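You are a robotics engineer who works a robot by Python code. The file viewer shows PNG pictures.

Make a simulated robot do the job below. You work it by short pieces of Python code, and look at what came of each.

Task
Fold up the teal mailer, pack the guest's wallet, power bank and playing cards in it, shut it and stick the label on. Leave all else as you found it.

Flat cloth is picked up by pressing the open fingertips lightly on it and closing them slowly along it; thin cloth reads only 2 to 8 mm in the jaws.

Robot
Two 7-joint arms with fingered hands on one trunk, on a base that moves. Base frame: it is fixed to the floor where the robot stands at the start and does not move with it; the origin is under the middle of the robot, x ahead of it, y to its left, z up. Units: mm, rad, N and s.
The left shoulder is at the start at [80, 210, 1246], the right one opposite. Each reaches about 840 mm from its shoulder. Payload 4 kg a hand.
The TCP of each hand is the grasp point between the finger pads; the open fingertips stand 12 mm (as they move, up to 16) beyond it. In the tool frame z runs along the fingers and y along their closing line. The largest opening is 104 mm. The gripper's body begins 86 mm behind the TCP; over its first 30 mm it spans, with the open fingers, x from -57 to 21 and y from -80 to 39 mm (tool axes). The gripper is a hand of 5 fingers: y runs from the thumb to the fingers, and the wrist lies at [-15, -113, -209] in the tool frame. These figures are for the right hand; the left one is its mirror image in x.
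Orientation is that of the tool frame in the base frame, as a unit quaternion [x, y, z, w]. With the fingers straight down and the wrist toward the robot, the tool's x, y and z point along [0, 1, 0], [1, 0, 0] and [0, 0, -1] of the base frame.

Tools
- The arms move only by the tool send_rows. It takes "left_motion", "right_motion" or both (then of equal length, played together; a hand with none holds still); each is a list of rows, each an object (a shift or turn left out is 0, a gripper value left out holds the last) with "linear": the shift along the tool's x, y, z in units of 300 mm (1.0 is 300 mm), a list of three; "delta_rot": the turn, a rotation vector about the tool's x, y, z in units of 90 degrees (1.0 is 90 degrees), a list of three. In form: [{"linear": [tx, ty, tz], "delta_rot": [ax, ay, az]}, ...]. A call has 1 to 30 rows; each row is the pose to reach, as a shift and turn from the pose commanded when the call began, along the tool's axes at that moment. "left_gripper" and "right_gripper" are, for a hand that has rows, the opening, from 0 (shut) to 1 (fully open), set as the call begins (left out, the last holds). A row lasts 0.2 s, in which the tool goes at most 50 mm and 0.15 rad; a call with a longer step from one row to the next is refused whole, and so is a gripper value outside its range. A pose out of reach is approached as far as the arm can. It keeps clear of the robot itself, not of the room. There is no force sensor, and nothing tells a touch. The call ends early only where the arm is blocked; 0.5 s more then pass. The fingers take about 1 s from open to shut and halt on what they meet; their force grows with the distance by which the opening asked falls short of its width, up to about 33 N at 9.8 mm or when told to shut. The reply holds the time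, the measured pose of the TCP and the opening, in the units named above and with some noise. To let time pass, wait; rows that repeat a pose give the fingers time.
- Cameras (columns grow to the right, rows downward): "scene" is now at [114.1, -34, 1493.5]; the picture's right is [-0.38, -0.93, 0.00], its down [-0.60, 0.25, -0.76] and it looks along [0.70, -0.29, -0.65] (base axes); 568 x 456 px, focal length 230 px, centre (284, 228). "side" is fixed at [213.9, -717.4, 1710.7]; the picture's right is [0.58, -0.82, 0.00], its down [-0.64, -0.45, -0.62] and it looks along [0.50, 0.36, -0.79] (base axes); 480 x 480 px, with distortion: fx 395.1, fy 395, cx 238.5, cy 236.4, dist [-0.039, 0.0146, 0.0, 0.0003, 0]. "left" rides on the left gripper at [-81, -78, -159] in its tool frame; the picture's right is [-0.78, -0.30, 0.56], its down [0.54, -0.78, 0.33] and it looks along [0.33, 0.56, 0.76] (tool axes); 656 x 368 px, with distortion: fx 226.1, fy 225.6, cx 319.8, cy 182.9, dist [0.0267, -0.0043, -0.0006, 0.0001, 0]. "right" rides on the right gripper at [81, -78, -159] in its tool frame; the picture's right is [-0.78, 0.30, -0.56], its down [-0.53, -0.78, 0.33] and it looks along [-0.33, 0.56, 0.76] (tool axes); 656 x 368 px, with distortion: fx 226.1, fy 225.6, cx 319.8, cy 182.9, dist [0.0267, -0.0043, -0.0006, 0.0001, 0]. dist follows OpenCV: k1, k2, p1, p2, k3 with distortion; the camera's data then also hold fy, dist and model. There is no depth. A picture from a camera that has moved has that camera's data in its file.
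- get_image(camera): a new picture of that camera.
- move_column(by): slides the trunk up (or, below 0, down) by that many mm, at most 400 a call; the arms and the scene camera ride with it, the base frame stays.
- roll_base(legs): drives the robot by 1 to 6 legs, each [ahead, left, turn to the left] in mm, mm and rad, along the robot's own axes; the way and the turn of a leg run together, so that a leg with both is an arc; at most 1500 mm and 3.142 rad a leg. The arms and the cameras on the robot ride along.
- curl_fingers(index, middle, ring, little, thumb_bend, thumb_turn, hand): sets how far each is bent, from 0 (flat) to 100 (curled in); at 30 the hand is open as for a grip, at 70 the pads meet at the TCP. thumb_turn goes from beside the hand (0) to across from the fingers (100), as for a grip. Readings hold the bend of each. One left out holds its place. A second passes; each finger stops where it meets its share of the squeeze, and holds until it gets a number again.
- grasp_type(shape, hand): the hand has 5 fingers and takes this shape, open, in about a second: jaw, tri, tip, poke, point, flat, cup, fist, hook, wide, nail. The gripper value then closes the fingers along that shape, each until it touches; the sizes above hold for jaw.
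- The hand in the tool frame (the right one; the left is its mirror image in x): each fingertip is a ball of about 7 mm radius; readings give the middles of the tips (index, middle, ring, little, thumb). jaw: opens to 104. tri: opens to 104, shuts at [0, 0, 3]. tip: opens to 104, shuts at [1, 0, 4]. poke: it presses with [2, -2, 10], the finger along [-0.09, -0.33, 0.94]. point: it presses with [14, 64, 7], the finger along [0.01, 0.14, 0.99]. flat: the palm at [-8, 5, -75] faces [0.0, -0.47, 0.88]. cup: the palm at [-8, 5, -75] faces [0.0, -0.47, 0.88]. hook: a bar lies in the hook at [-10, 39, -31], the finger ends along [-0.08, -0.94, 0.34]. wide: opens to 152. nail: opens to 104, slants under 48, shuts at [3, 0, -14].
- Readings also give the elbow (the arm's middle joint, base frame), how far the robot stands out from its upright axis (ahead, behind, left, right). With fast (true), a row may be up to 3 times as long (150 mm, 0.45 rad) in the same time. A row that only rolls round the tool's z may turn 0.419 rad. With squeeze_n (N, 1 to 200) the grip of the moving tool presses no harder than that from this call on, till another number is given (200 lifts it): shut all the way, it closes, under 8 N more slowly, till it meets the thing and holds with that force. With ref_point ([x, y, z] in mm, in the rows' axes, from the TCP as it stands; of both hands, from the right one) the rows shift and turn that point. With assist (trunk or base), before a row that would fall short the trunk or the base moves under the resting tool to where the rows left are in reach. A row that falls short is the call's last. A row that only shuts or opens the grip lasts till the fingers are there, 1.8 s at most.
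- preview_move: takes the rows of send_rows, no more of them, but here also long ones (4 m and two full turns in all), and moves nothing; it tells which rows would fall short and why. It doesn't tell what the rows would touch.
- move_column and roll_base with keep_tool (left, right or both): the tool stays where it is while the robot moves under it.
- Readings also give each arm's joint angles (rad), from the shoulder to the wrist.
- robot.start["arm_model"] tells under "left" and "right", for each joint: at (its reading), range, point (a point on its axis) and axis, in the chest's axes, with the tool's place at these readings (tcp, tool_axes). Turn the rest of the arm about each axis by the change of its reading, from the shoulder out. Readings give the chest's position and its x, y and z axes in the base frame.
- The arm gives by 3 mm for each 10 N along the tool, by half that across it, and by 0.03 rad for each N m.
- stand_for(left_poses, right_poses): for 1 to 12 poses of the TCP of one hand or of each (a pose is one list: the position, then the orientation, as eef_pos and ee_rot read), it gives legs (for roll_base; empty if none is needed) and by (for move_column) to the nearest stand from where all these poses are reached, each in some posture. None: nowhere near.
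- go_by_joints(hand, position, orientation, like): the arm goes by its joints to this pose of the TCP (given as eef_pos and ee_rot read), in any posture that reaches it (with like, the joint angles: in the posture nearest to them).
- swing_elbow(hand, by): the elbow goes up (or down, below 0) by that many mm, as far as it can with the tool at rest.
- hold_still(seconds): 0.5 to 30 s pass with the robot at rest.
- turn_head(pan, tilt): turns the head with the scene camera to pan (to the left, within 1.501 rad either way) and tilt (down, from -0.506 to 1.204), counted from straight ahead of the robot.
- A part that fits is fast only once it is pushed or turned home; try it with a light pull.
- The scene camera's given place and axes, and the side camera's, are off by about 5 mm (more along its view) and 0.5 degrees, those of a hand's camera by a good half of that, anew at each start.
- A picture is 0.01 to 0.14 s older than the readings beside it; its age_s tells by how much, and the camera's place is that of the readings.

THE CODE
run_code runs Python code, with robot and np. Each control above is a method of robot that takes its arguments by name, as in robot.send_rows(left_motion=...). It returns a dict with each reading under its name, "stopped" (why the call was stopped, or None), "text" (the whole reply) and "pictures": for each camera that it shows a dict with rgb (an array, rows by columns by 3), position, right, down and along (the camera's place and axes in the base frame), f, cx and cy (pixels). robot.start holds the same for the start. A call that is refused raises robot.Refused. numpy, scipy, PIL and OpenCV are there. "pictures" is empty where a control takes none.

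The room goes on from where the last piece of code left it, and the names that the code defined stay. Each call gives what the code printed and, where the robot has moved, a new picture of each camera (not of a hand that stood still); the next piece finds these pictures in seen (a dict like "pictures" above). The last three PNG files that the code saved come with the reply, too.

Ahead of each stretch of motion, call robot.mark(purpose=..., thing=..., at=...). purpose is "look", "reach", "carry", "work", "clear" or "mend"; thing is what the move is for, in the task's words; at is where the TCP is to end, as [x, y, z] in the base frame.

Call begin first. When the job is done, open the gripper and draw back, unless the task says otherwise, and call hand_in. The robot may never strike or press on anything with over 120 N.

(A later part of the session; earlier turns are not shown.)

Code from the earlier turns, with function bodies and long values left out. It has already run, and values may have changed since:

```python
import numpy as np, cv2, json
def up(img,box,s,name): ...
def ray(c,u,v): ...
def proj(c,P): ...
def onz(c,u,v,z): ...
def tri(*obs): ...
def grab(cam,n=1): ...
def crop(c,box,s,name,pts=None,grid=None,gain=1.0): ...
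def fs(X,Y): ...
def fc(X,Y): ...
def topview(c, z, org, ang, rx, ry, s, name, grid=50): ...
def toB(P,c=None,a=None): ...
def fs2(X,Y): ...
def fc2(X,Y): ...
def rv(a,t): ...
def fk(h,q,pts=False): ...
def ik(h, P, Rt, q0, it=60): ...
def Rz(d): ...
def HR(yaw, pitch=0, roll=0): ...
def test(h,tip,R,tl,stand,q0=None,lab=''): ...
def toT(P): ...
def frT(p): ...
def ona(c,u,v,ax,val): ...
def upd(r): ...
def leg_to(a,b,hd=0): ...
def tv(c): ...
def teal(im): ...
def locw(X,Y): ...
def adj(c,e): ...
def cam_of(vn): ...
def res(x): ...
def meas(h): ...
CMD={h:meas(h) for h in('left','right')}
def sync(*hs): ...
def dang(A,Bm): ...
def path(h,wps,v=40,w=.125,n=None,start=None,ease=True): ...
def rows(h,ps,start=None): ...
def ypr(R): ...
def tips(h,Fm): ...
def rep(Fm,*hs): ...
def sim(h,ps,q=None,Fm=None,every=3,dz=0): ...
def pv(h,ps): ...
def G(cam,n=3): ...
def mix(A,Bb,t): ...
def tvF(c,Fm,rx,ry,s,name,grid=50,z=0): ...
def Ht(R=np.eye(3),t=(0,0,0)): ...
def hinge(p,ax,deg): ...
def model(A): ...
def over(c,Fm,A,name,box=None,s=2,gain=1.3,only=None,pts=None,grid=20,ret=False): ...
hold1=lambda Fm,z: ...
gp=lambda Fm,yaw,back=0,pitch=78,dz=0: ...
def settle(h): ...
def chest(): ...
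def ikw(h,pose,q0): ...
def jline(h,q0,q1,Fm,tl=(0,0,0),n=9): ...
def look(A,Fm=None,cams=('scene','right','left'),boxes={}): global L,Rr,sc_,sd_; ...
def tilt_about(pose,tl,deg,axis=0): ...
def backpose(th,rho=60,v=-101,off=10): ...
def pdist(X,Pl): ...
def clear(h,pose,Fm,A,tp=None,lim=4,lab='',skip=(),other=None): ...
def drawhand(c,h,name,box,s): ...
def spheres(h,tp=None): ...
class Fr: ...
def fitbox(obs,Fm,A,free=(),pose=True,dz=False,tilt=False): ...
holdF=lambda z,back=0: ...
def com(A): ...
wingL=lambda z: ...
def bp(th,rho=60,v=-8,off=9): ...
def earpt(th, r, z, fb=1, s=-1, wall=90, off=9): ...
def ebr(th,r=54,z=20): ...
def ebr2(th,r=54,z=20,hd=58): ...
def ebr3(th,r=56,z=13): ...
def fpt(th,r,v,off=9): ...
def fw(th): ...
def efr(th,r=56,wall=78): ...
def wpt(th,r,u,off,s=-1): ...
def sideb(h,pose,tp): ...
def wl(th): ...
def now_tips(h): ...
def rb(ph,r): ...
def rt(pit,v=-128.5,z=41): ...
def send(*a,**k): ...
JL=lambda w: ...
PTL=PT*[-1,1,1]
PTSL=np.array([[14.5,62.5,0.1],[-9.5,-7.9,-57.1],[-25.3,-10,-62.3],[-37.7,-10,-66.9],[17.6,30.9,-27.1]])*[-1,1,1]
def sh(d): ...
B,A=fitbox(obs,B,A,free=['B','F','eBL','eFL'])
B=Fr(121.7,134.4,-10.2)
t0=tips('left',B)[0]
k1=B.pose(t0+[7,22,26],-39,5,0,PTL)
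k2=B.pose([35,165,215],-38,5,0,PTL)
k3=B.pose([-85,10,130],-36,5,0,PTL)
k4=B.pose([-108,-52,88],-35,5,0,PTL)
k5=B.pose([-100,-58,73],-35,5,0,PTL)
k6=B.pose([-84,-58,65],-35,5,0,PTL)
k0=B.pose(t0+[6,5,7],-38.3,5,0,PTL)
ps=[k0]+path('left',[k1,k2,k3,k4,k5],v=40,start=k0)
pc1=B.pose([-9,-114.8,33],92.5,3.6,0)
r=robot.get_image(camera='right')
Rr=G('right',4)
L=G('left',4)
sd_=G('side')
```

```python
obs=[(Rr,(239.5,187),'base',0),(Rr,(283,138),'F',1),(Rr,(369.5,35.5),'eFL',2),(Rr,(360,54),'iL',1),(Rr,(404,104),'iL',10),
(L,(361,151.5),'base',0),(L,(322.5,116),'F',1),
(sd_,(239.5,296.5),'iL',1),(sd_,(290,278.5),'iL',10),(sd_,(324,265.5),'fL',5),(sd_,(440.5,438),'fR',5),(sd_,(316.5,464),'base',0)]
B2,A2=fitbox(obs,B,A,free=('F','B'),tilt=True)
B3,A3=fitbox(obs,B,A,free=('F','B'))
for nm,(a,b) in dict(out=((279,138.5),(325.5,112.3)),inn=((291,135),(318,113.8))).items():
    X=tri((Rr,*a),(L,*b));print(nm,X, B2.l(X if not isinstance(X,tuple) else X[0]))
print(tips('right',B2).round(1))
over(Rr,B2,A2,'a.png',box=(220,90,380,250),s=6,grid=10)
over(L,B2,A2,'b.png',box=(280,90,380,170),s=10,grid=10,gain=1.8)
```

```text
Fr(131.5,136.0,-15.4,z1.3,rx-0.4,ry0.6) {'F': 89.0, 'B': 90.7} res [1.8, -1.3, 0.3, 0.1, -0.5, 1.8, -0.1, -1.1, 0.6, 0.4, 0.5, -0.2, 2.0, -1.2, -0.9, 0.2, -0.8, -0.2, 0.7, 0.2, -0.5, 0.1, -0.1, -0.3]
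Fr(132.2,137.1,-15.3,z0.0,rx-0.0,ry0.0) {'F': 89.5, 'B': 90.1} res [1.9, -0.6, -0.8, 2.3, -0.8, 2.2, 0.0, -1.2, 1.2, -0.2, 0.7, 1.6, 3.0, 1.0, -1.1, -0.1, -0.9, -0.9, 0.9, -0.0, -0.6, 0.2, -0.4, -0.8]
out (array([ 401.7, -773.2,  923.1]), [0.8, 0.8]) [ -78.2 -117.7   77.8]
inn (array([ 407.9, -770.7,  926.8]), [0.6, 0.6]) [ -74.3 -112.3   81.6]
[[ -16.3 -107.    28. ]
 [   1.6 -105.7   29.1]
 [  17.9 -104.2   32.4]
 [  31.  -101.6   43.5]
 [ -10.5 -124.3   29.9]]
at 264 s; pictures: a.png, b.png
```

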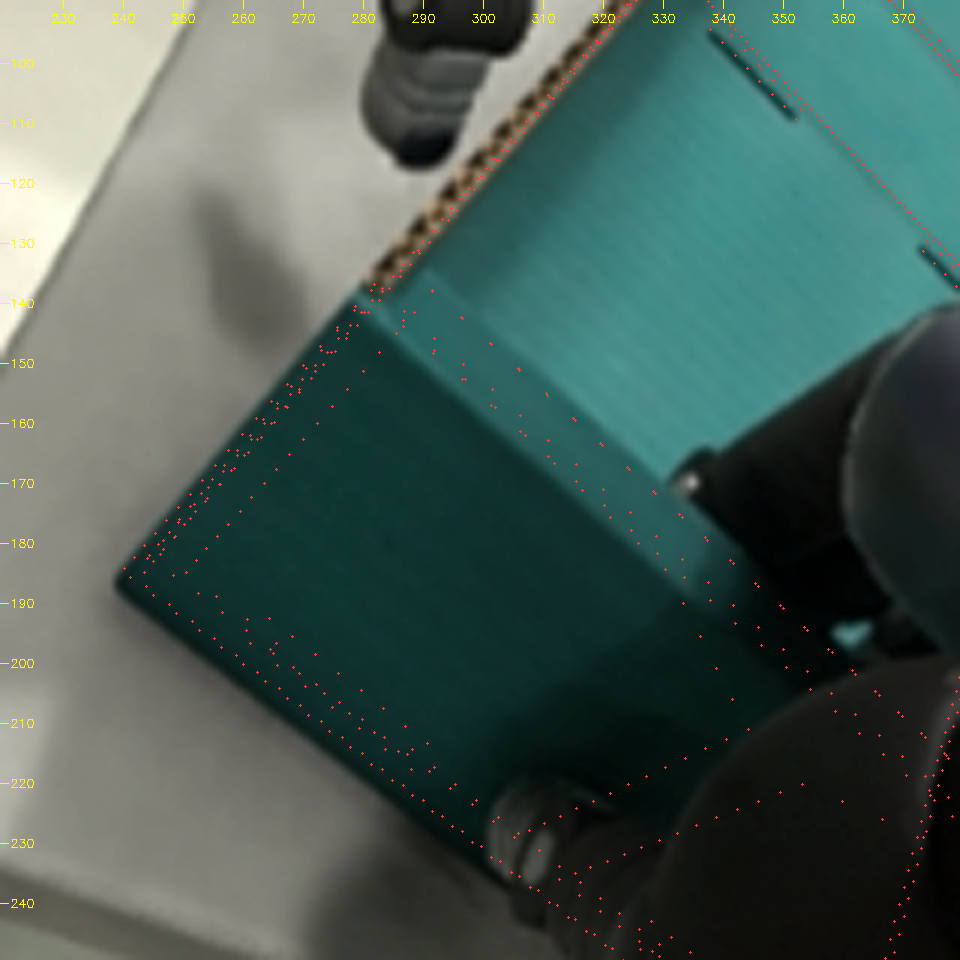

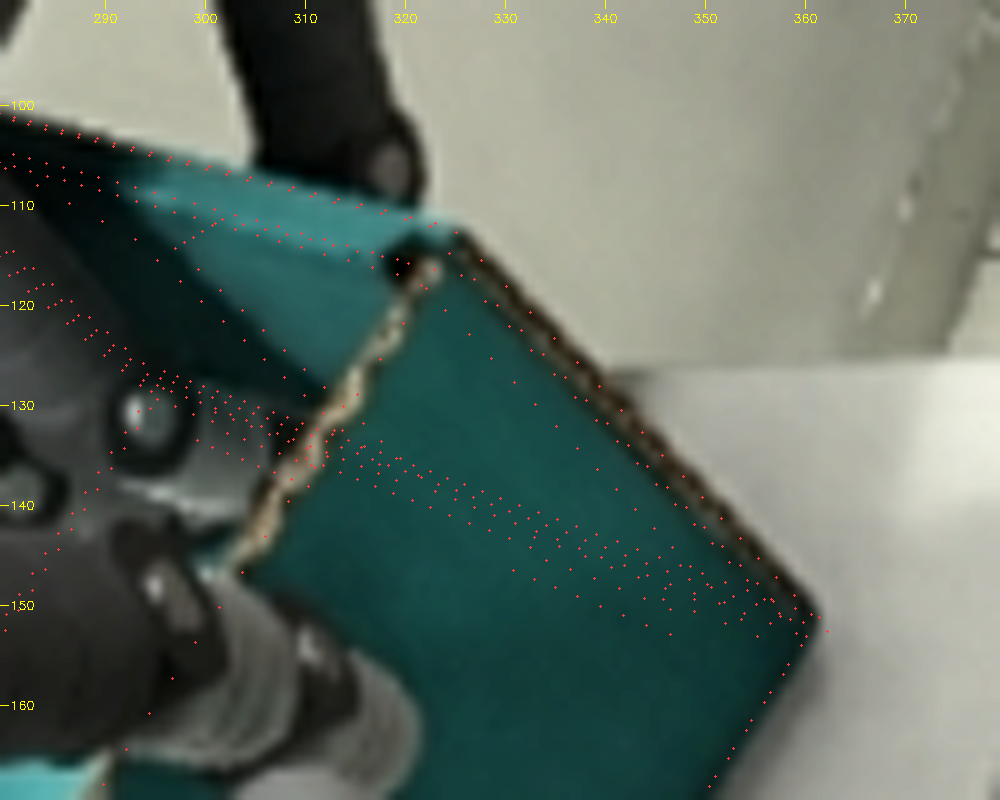

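```python
Bo=B;B=Fr(131.5,136.2,-15.4);A.update(F=89,B=90.5)
t0=tips('left',B)[0];print(t0, ypr(B.R.T@CMD['left'][1]));rep(B,'right')
Xi=B.l(np.array([407.9,-770.7,926.8]));Xo=B.l(np.array([401.7,-773.2,923.1]));print(Xi,Xo)
n1=B.pose(t0+[-7,-6,22],-31,1,0,PTL)
n2=B.pose([-70,-100,102],-32,-8,0,PTL)
n3=B.pose([-52,-110.3,95],-33,-12,0,PTL)
n4=B.pose([-52,-110.3,86],-33,-12,0,PTL)
Pr,Rr_=CMD['right'];c0=B.l(Pr);y0=ypr(B.R.T@Rr_);print(c0,y0)
rs1=B.pose(c0+[0,0,-4],y0[0],-7,0)
ps=path('left',[n1,n2,n3],v=22)
for i,p in enumerate(ps+[n4]): clear('left',p,B,A,PTSL,lab=str(i)+str(B.l(p[0]+p[1]@PTL).round()),other=(rs1,None))
sim('left',ps+[n4]);sim('right',[rs1]);clear('right',rs1,B,A)
```

```text
[-87.3 -70.2  67.5] [-29.8   5.    0. ]
right tcp [  -8.2 -118.9   32.4] ypr [98.1  3.4  0. ] dev [-0.7  0.5 -0.6] 0.008 w 12.0 [67.0, 68.0, 69.0, 68.0, 67.0, 100.0] 
   tips [[-15.9, -106.9, 30.3], [2.0, -105.7, 31.2], [18.4, -104.1, 34.2], [31.5, -101.4, 45.2], [-10.1, -124.2, 32.2]] 
   q [0.454, 0.557, -0.564, 1.44, 0.979, -1.655, -1.143] elbow [-181.8 -151.6  120.3]
[ -73.3 -111.8   84.5] [ -77.3 -117.2   80.8]
[  -7.5 -119.5   33. ] [97.7  3.6  0. ]
0[-91. -73.  75.] {}
1[-94. -76.  89.] {}
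2[-88. -84.  98.] {}
3[-74. -97. 103.] {}
4[ -59. -107.   99.] {'idxD:other palm': 21}
5[ -52. -110.   95.] {'idxD:other palm': 12}
6[ -52. -110.   86.] {'idxD:oR': 1, 'idxD:sR': 0, 'idxD:iR': -1, 'idxP:other palm': 11}
0 err 0 0.00 [0.48, 0.19, -0.97, 2.08, 0.33, -1.48, -0.18] el [-281.  377.   85.] wr [-87. 246. 273.]
3 err 0 0.00 [0.18, 0.63, -0.9, 1.92, 0.53, -1.73, 0.16] el [-152.  389.  132.] wr [-45. 192. 332.]
6 err 0 0.00 [0.08, 0.73, -0.88, 1.74, 0.58, -1.72, 0.17] el [-123.  375.  151.] wr [-11. 159. 328.]
0 err 0 0.00 [0.4, 0.62, -0.63, 1.44, 0.85, -1.68, -1.04] el [-165. -150.  128.] wr [ 96. -65. 251.]
 {'idxD:eFR': -3, 'midD:eFR': 3, 'thD:eFR': 1, 'midD:eBR': -1, 'ringD:eBR': 1, 'idxD:oR': 0, 'midD:oR': 1, 'ringD:oR': 3, 'thD:oR': -1, 'idxD:iR': -5, 'midD:iR': -3, 'ringD:iR': -1, 'litD:iR': 3, 'thD:iR': 3}
at 264 s; pictures: none, as the robot has not moved
```

```python
n2=B.pose([-72,-100,104],-32,-8,0,PTL)
n3=B.pose([-56,-110,96],-33,-12,0,PTL)
ps=path('left',[n1,n2,n3],v=24)
rs1=B.pose(c0+[0,0,-5],y0[0],-6,0)
robot.mark(purpose='reach',thing='top of the right side wall',at=n3[0].tolist())
send(left=ps,right=path('right',[rs1],n=len(ps)))
rep(B)
look(A,B,cams=('right','left','side'),boxes={'right':((220,60,400,240),5),'left':((240,70,400,220),6),'side':((220,250,480,480),4)})
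```

```text
left tcp [-99.9 -65.  110. ] ypr [-33.  -12.1  -0.1] dev [-0.6 -0.1  0.6] 0.003 w 0.0 [28.0, 100.0, 100.0, 100.0, 99.0, 88.0] 
   tips [[-55.9, -110.1, 97.0], [-90.2, -59.4, 167.7], [-82.0, -45.3, 173.0], [-77.0, -36.3, 177.1], [-78.7, -98.8, 129.2]] 
   q [0.077, 0.75, -0.867, 1.77, 0.593, -1.758, 0.185] elbow [-119.6  374.8  153.6]
right tcp [  -8.5 -119.1   30.5] ypr [98.2 -5.8  0.1] dev [-0.9  0.4  2.5] 0.010 w 11.9 [68.0, 70.0, 70.0, 68.0, 67.0, 100.0] 
   tips [[-14.3, -107.8, 25.7], [0.3, -109.1, 29.1], [17.1, -106.7, 31.2], [31.0, -99.6, 41.2], [-7.9, -126.5, 30.7]] 
   q [0.405, 0.606, -0.623, 1.45, 0.866, -1.688, -1.045] elbow [-166.  -150.5  126.4]
at 266 s; pictures: scene, right, left, side, a.png, b.png, c.png
```

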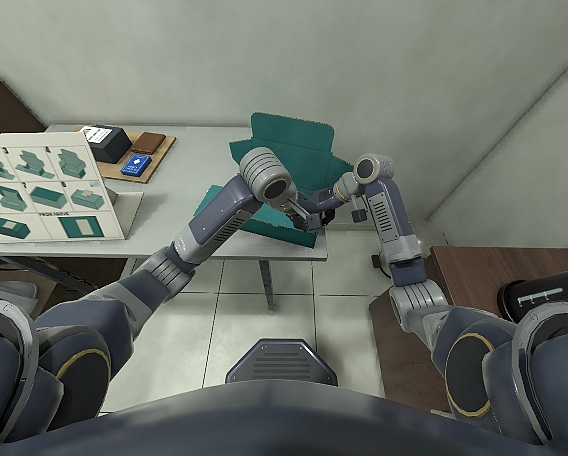

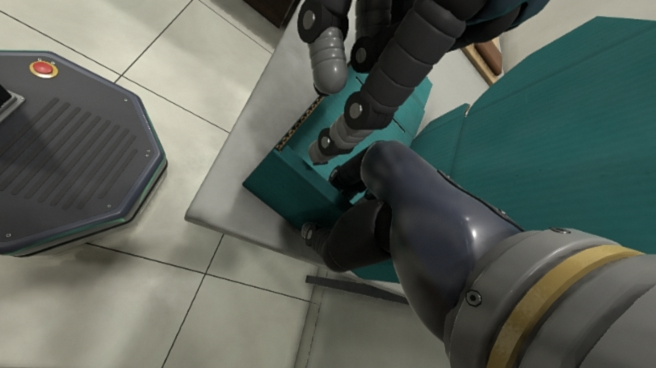

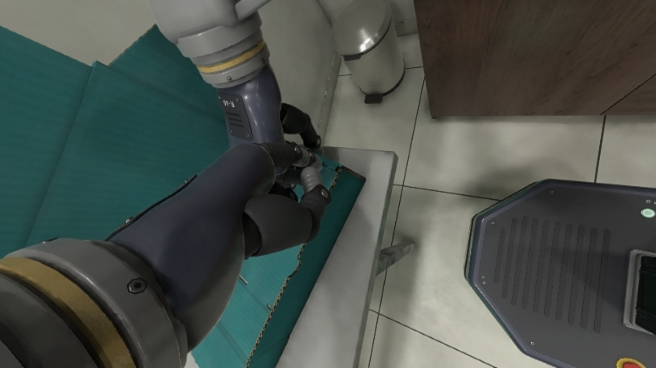

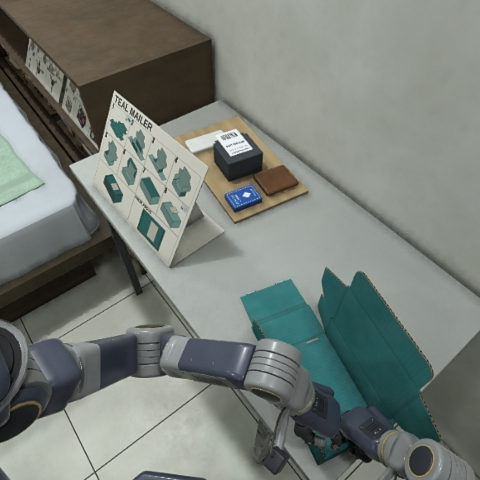

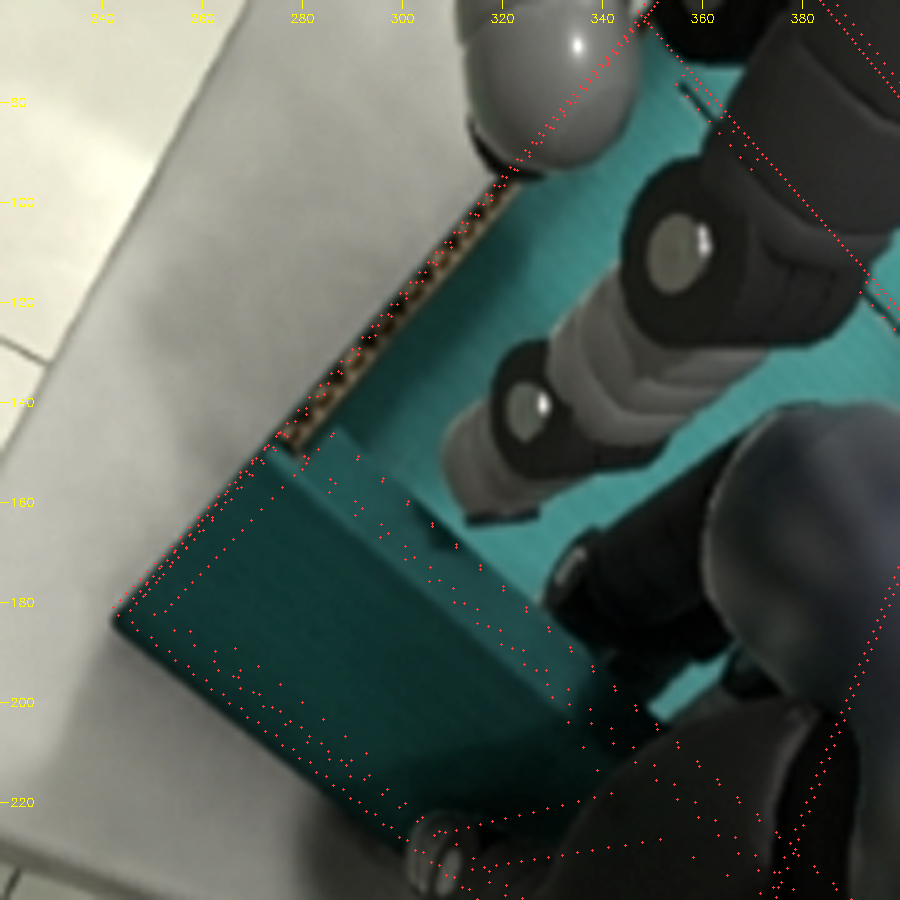

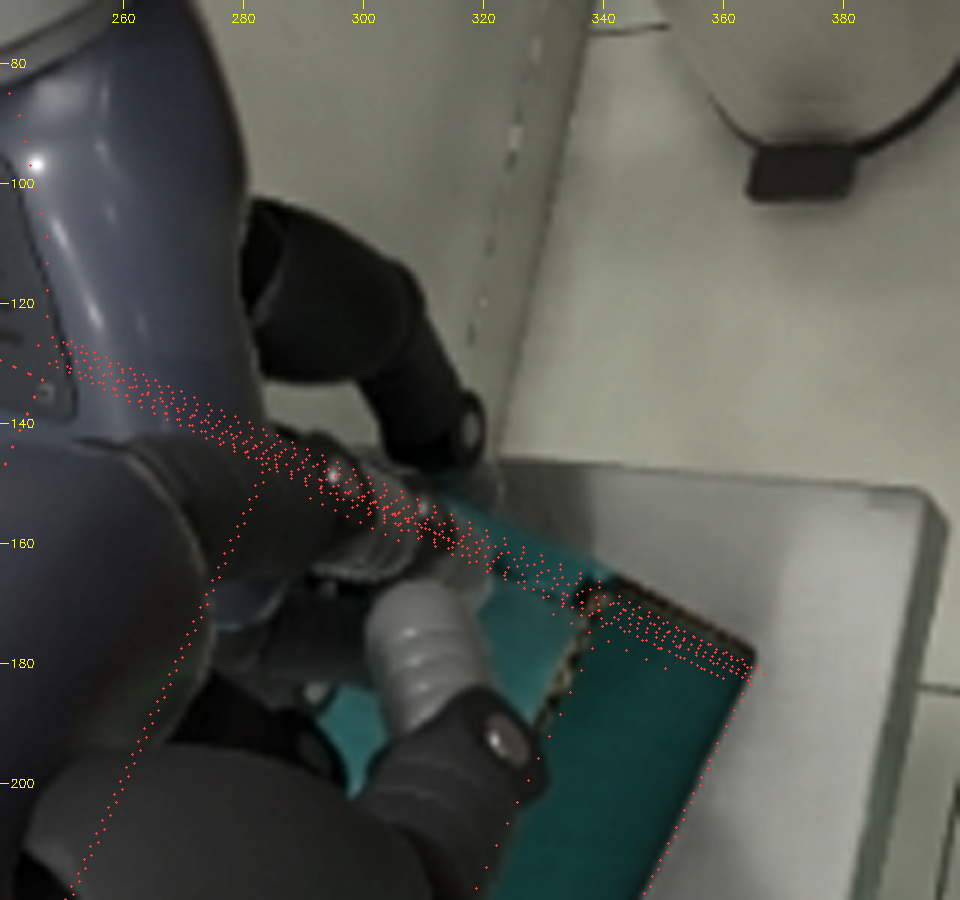

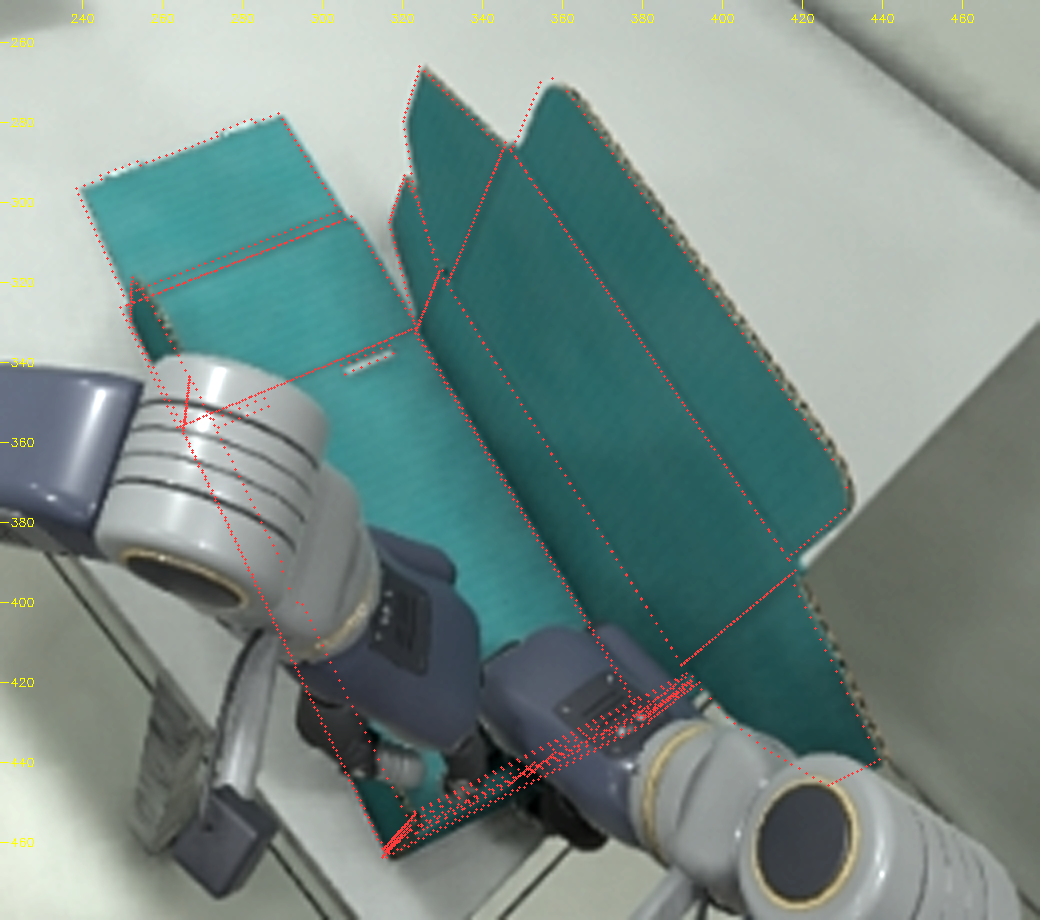

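```python
pts=B.w(np.array([[-55.9,-110.1,97],[-56,-110,80],[-56,-113,80],[-56,-116,80],[-56,-119,80]]))
over(Rr,B,None,'a.png',box=(260,120,350,200),s=11,grid=10,pts=pts,gain=1.8)
over(L,B,None,'b.png',box=(290,135,370,195),s=12,grid=10,pts=pts,gain=1.8)
```

```text
at 266 s; pictures: a.png, b.png
```

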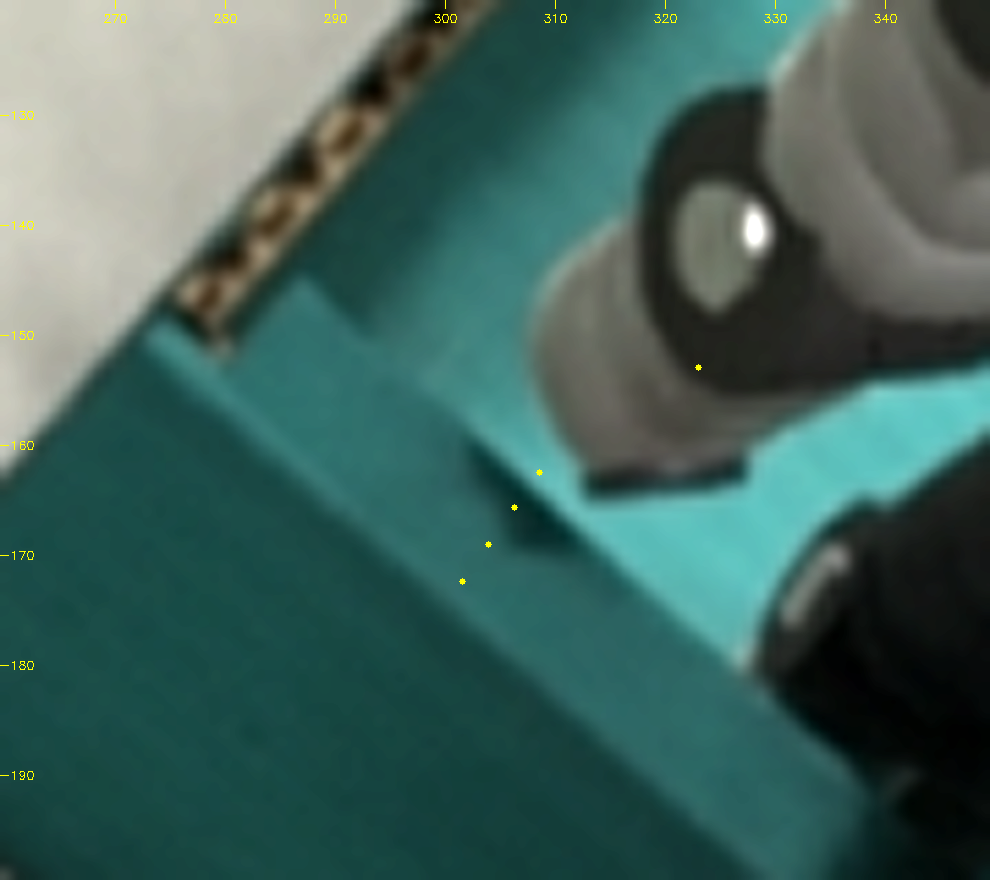

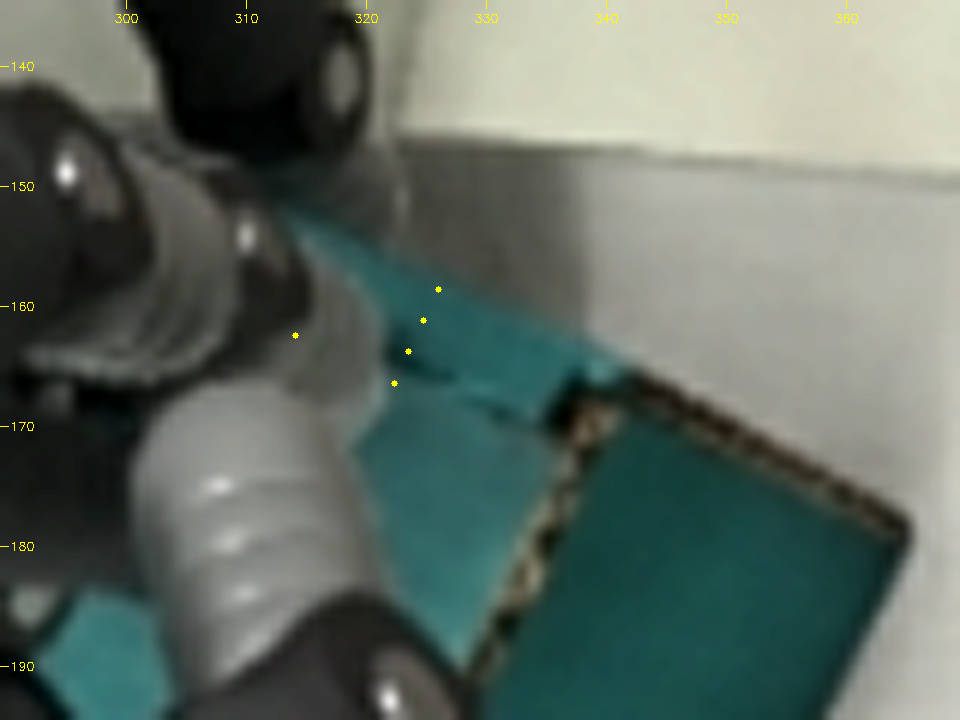

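```python
n4=B.pose([-56,-112,88],-33,-12,0,PTL);n5=B.pose([-56,-112,71],-33,-12,0,PTL)
robot.mark(purpose='work',thing='tabs of the right side wall',at=n5[0].tolist())
send(left=[n4]+path('left',[n5],n=4,start=n4,ease=False))
rep(B)
Rr=G('right',4);L=G('left',4)
pts=B.w(np.array([tips('left',B)[0],[-68,-110,80],[-68,-113,80],[-68,-116,80],[-68,-119,80]]))
over(Rr,B,None,'a.png',box=(260,120,350,200),s=11,grid=10,pts=pts,gain=1.8)
over(L,B,None,'b.png',box=(290,135,370,195),s=12,grid=10,pts=pts,gain=1.8)
```

```text
left tcp [-97.5 -69.9  97.4] ypr [-33.4  -8.4  -0.4] dev [ 1.8 -2.9 13. ] 0.063 w 95.8 [29.0, 100.0, 100.0, 100.0, 99.0, 88.0] 
   tips [[-53.6, -116.0, 89.0], [-90.8, -62.0, 155.3], [-82.7, -47.8, 160.4], [-77.8, -38.7, 164.4], [-77.6, -103.0, 119.0]] 
   q [0.112, 0.681, -0.888, 1.789, 0.55, -1.667, 0.15] elbow [-132.9  377.9  141.6]
right tcp [  -8.2 -118.7   29.2] ypr [98.1 -5.8 -0.2] dev [-0.7  0.8  1.2] 0.008 w 11.9 [68.0, 70.0, 70.0, 68.0, 67.0, 100.0] 
   tips [[-12.5, -108.9, 24.9], [0.6, -108.8, 27.8], [17.2, -106.7, 29.0], [31.2, -99.3, 40.1], [-7.3, -125.6, 28.6]] 
   q [0.405, 0.607, -0.621, 1.442, 0.864, -1.682, -1.051] elbow [-169.7 -148.   125.4]
at 267 s; pictures: scene, left, side, a.png, b.png
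```

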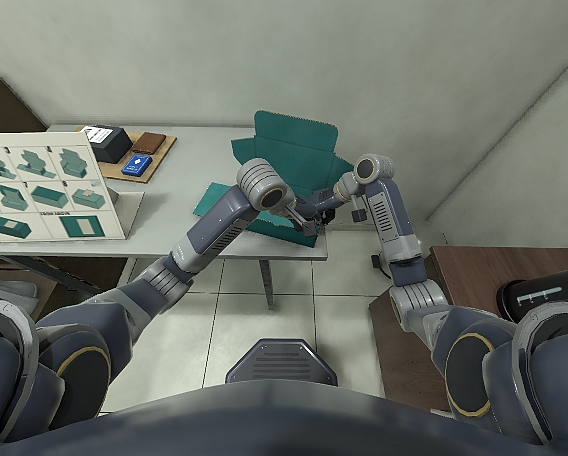

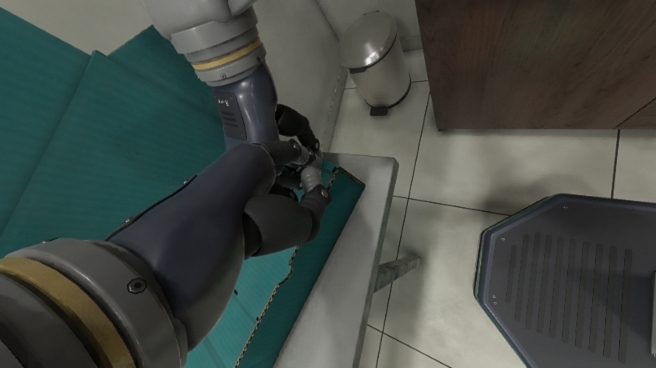

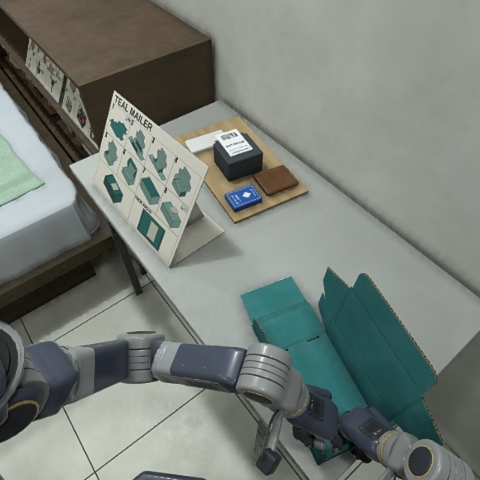

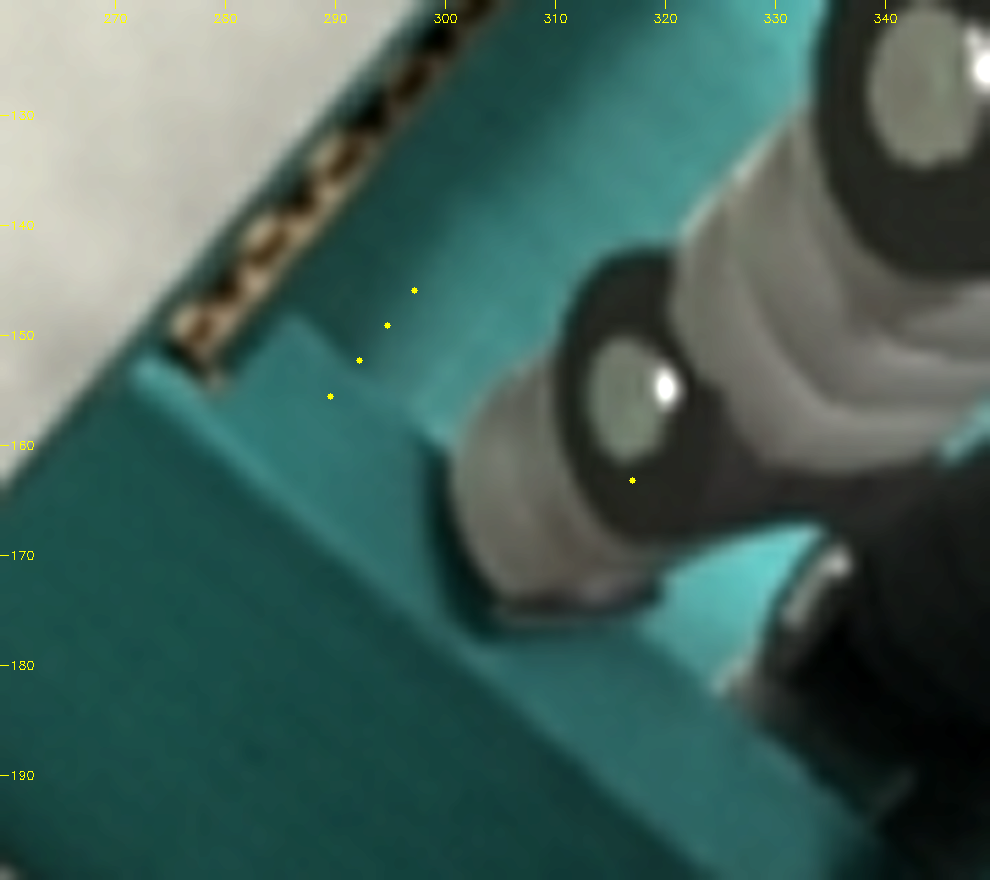

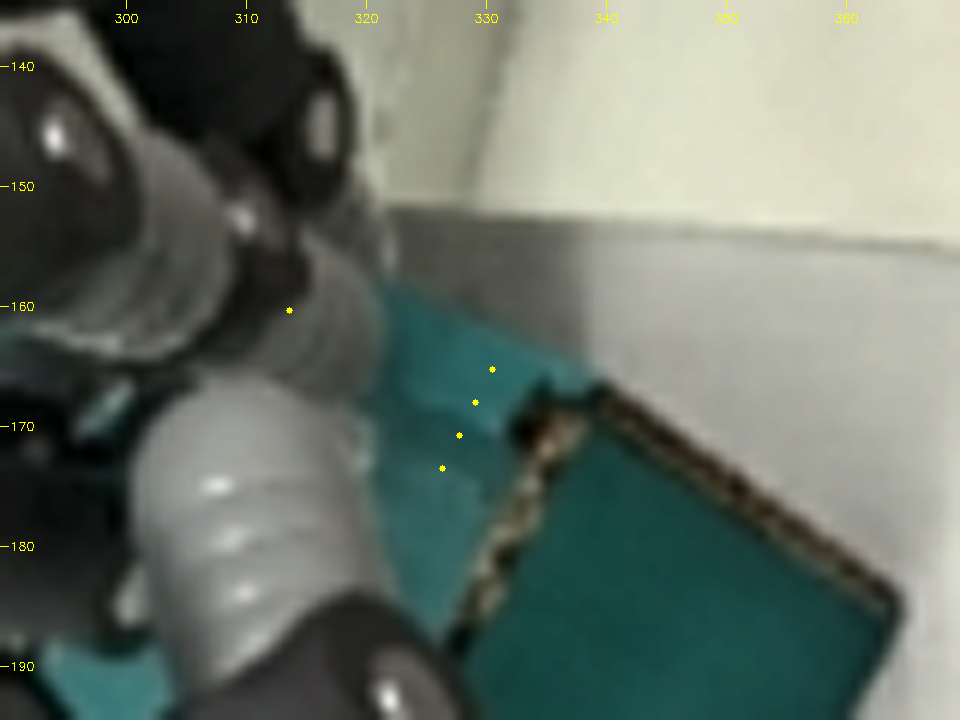

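```python
n6=B.pose([-58,-110,92],-33,-12,0,PTL);n7=B.pose([-66,-92,118],-33,-8,0,PTL)
robot.mark(purpose='clear',thing='right side wall of the teal mailer',at=n7[0].tolist())
send(left=path('left',[n6,n7],v=14))
rs2=B.pose(c0+[0,1,-2],y0[0]-3,-2,0)
send(right=path('right',[rs2],n=3,ease=False),rg=0.19)
rep(B)
look(A,B,cams=('right','left','scene'),boxes={'right':((220,60,400,240),5),'left':((240,70,400,220),6)})
```

```text
left tcp [-109.3  -47.5  128.5] ypr [-33.   -8.   -0.1] dev [ 0.7 -1.   1.3] 0.001 w 0.3 [29.0, 100.0, 100.0, 100.0, 99.0, 88.0] 
   tips [[-65.4, -92.1, 119.2], [-103.1, -39.6, 186.4], [-95.2, -25.3, 191.6], [-90.4, -16.2, 195.7], [-89.2, -80.5, 150.3]] 
   q [0.152, 0.71, -0.84, 1.892, 0.6, -1.782, 0.152] elbow [-133.9  388.5  144.2]
right tcp [  -6.3 -118.7   31.7] ypr [94.8 -2.1 -0.1] dev [ 1.2 -0.2  0.7] 0.004 w 30.5 [58.0, 58.0, 60.0, 60.0, 58.0, 100.0] 
   tips [[-13.8, -96.5, 26.7], [1.8, -94.5, 28.7], [19.1, -95.8, 31.3], [33.5, -91.9, 43.2], [-4.7, -140.8, 30.3]] 
   q [0.428, 0.564, -0.593, 1.478, 0.881, -1.656, -1.035] elbow [-177.8 -148.8  116.5]
at 270 s; pictures: scene, right, left, side, a.png, b.png, c.png
```

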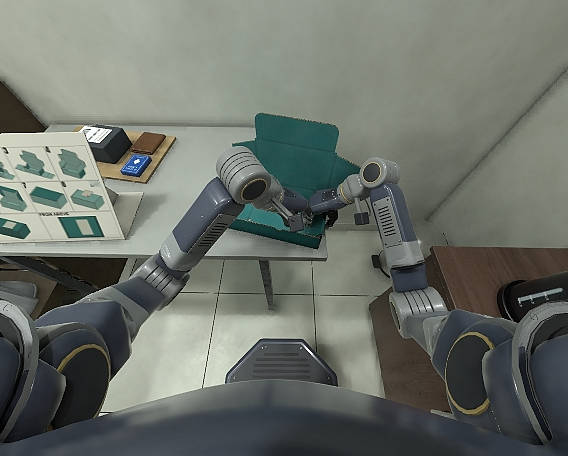

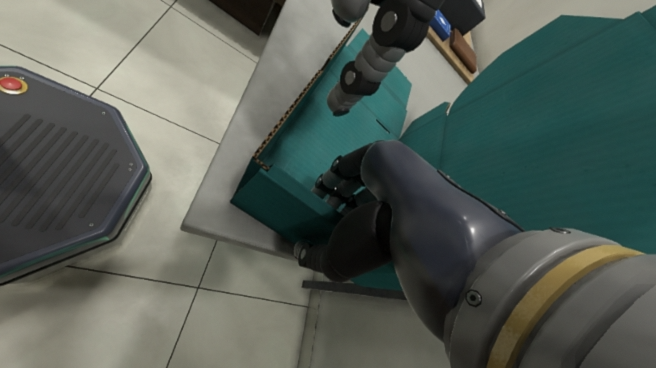

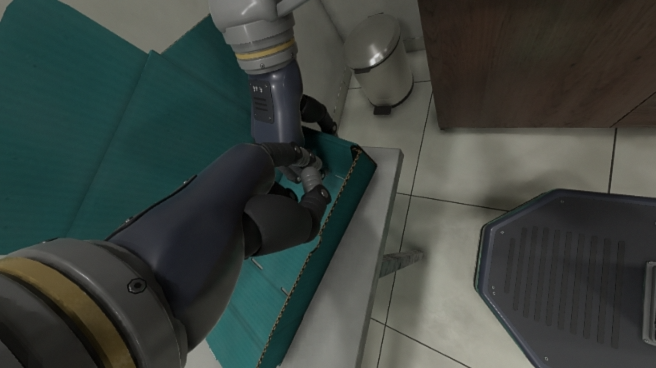

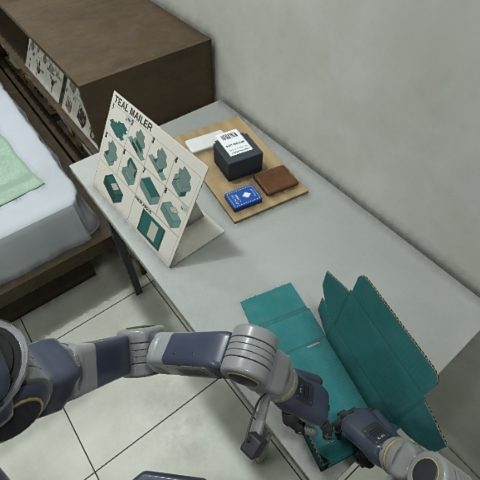

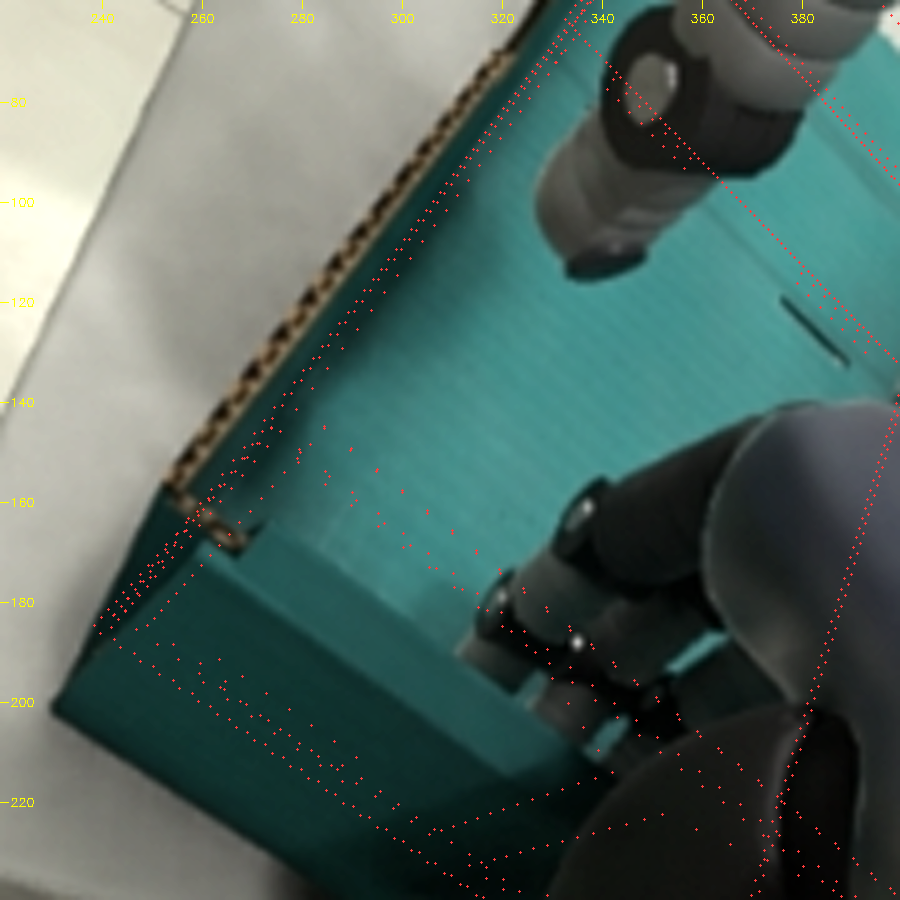

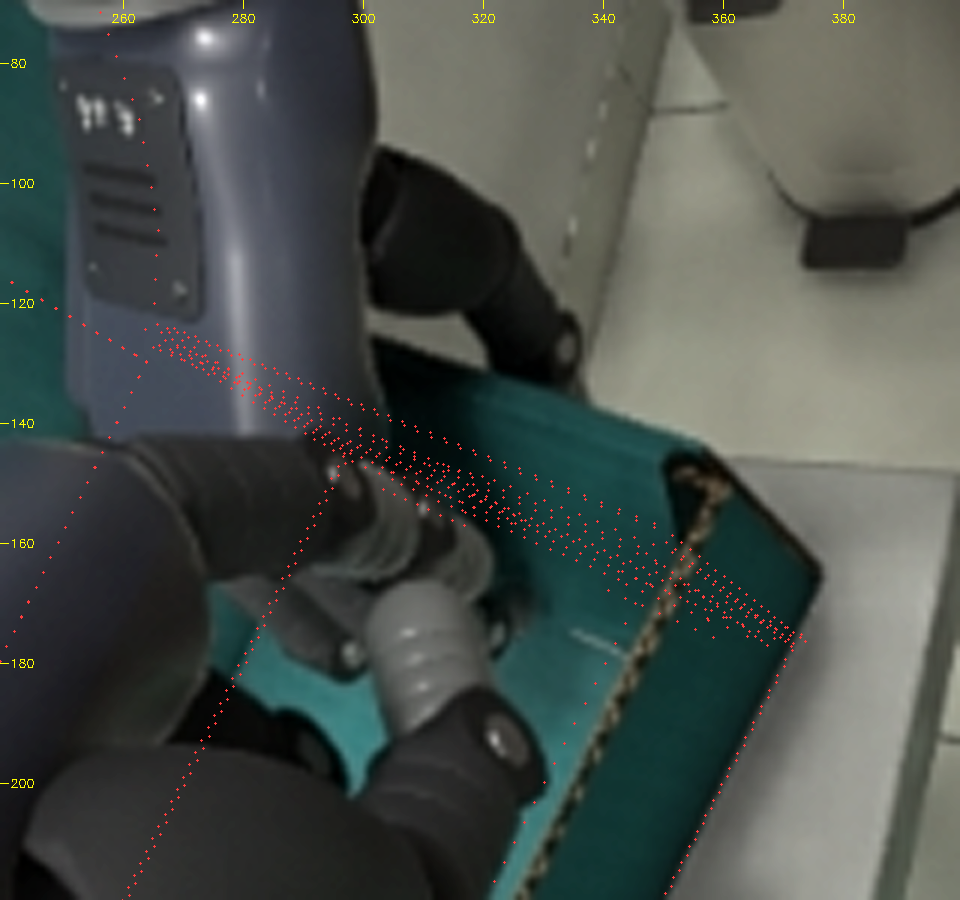

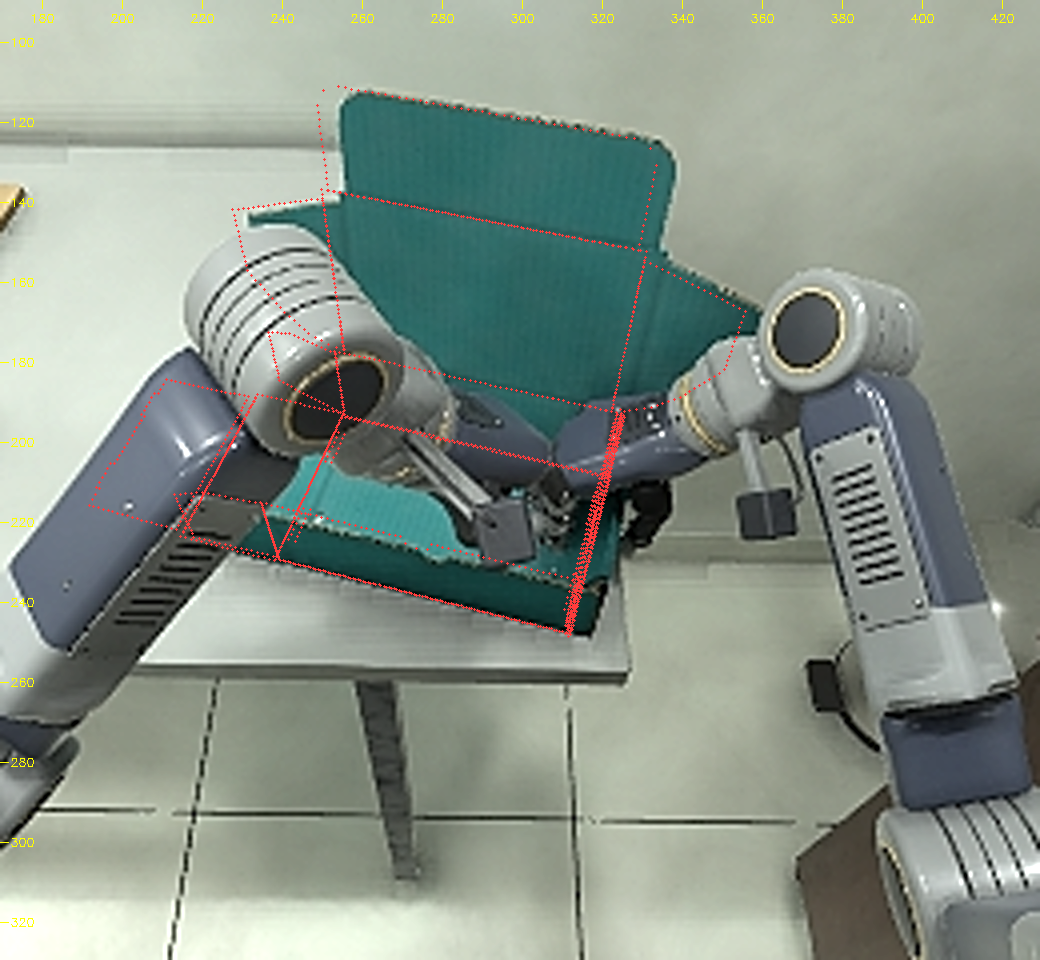

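```python
sd_=G('side')
over(Rr,B,None,'a.png',box=(210,10,430,230),s=4.5,grid=10)
over(L,B,None,'b.png',box=(230,120,400,368),s=4,grid=10,gain=1.8)
over(sd_,B,None,'c.png',box=(220,250,480,480),s=4,grid=10)
```

```text
at 270 s; pictures: a.png, b.png, c.png
```

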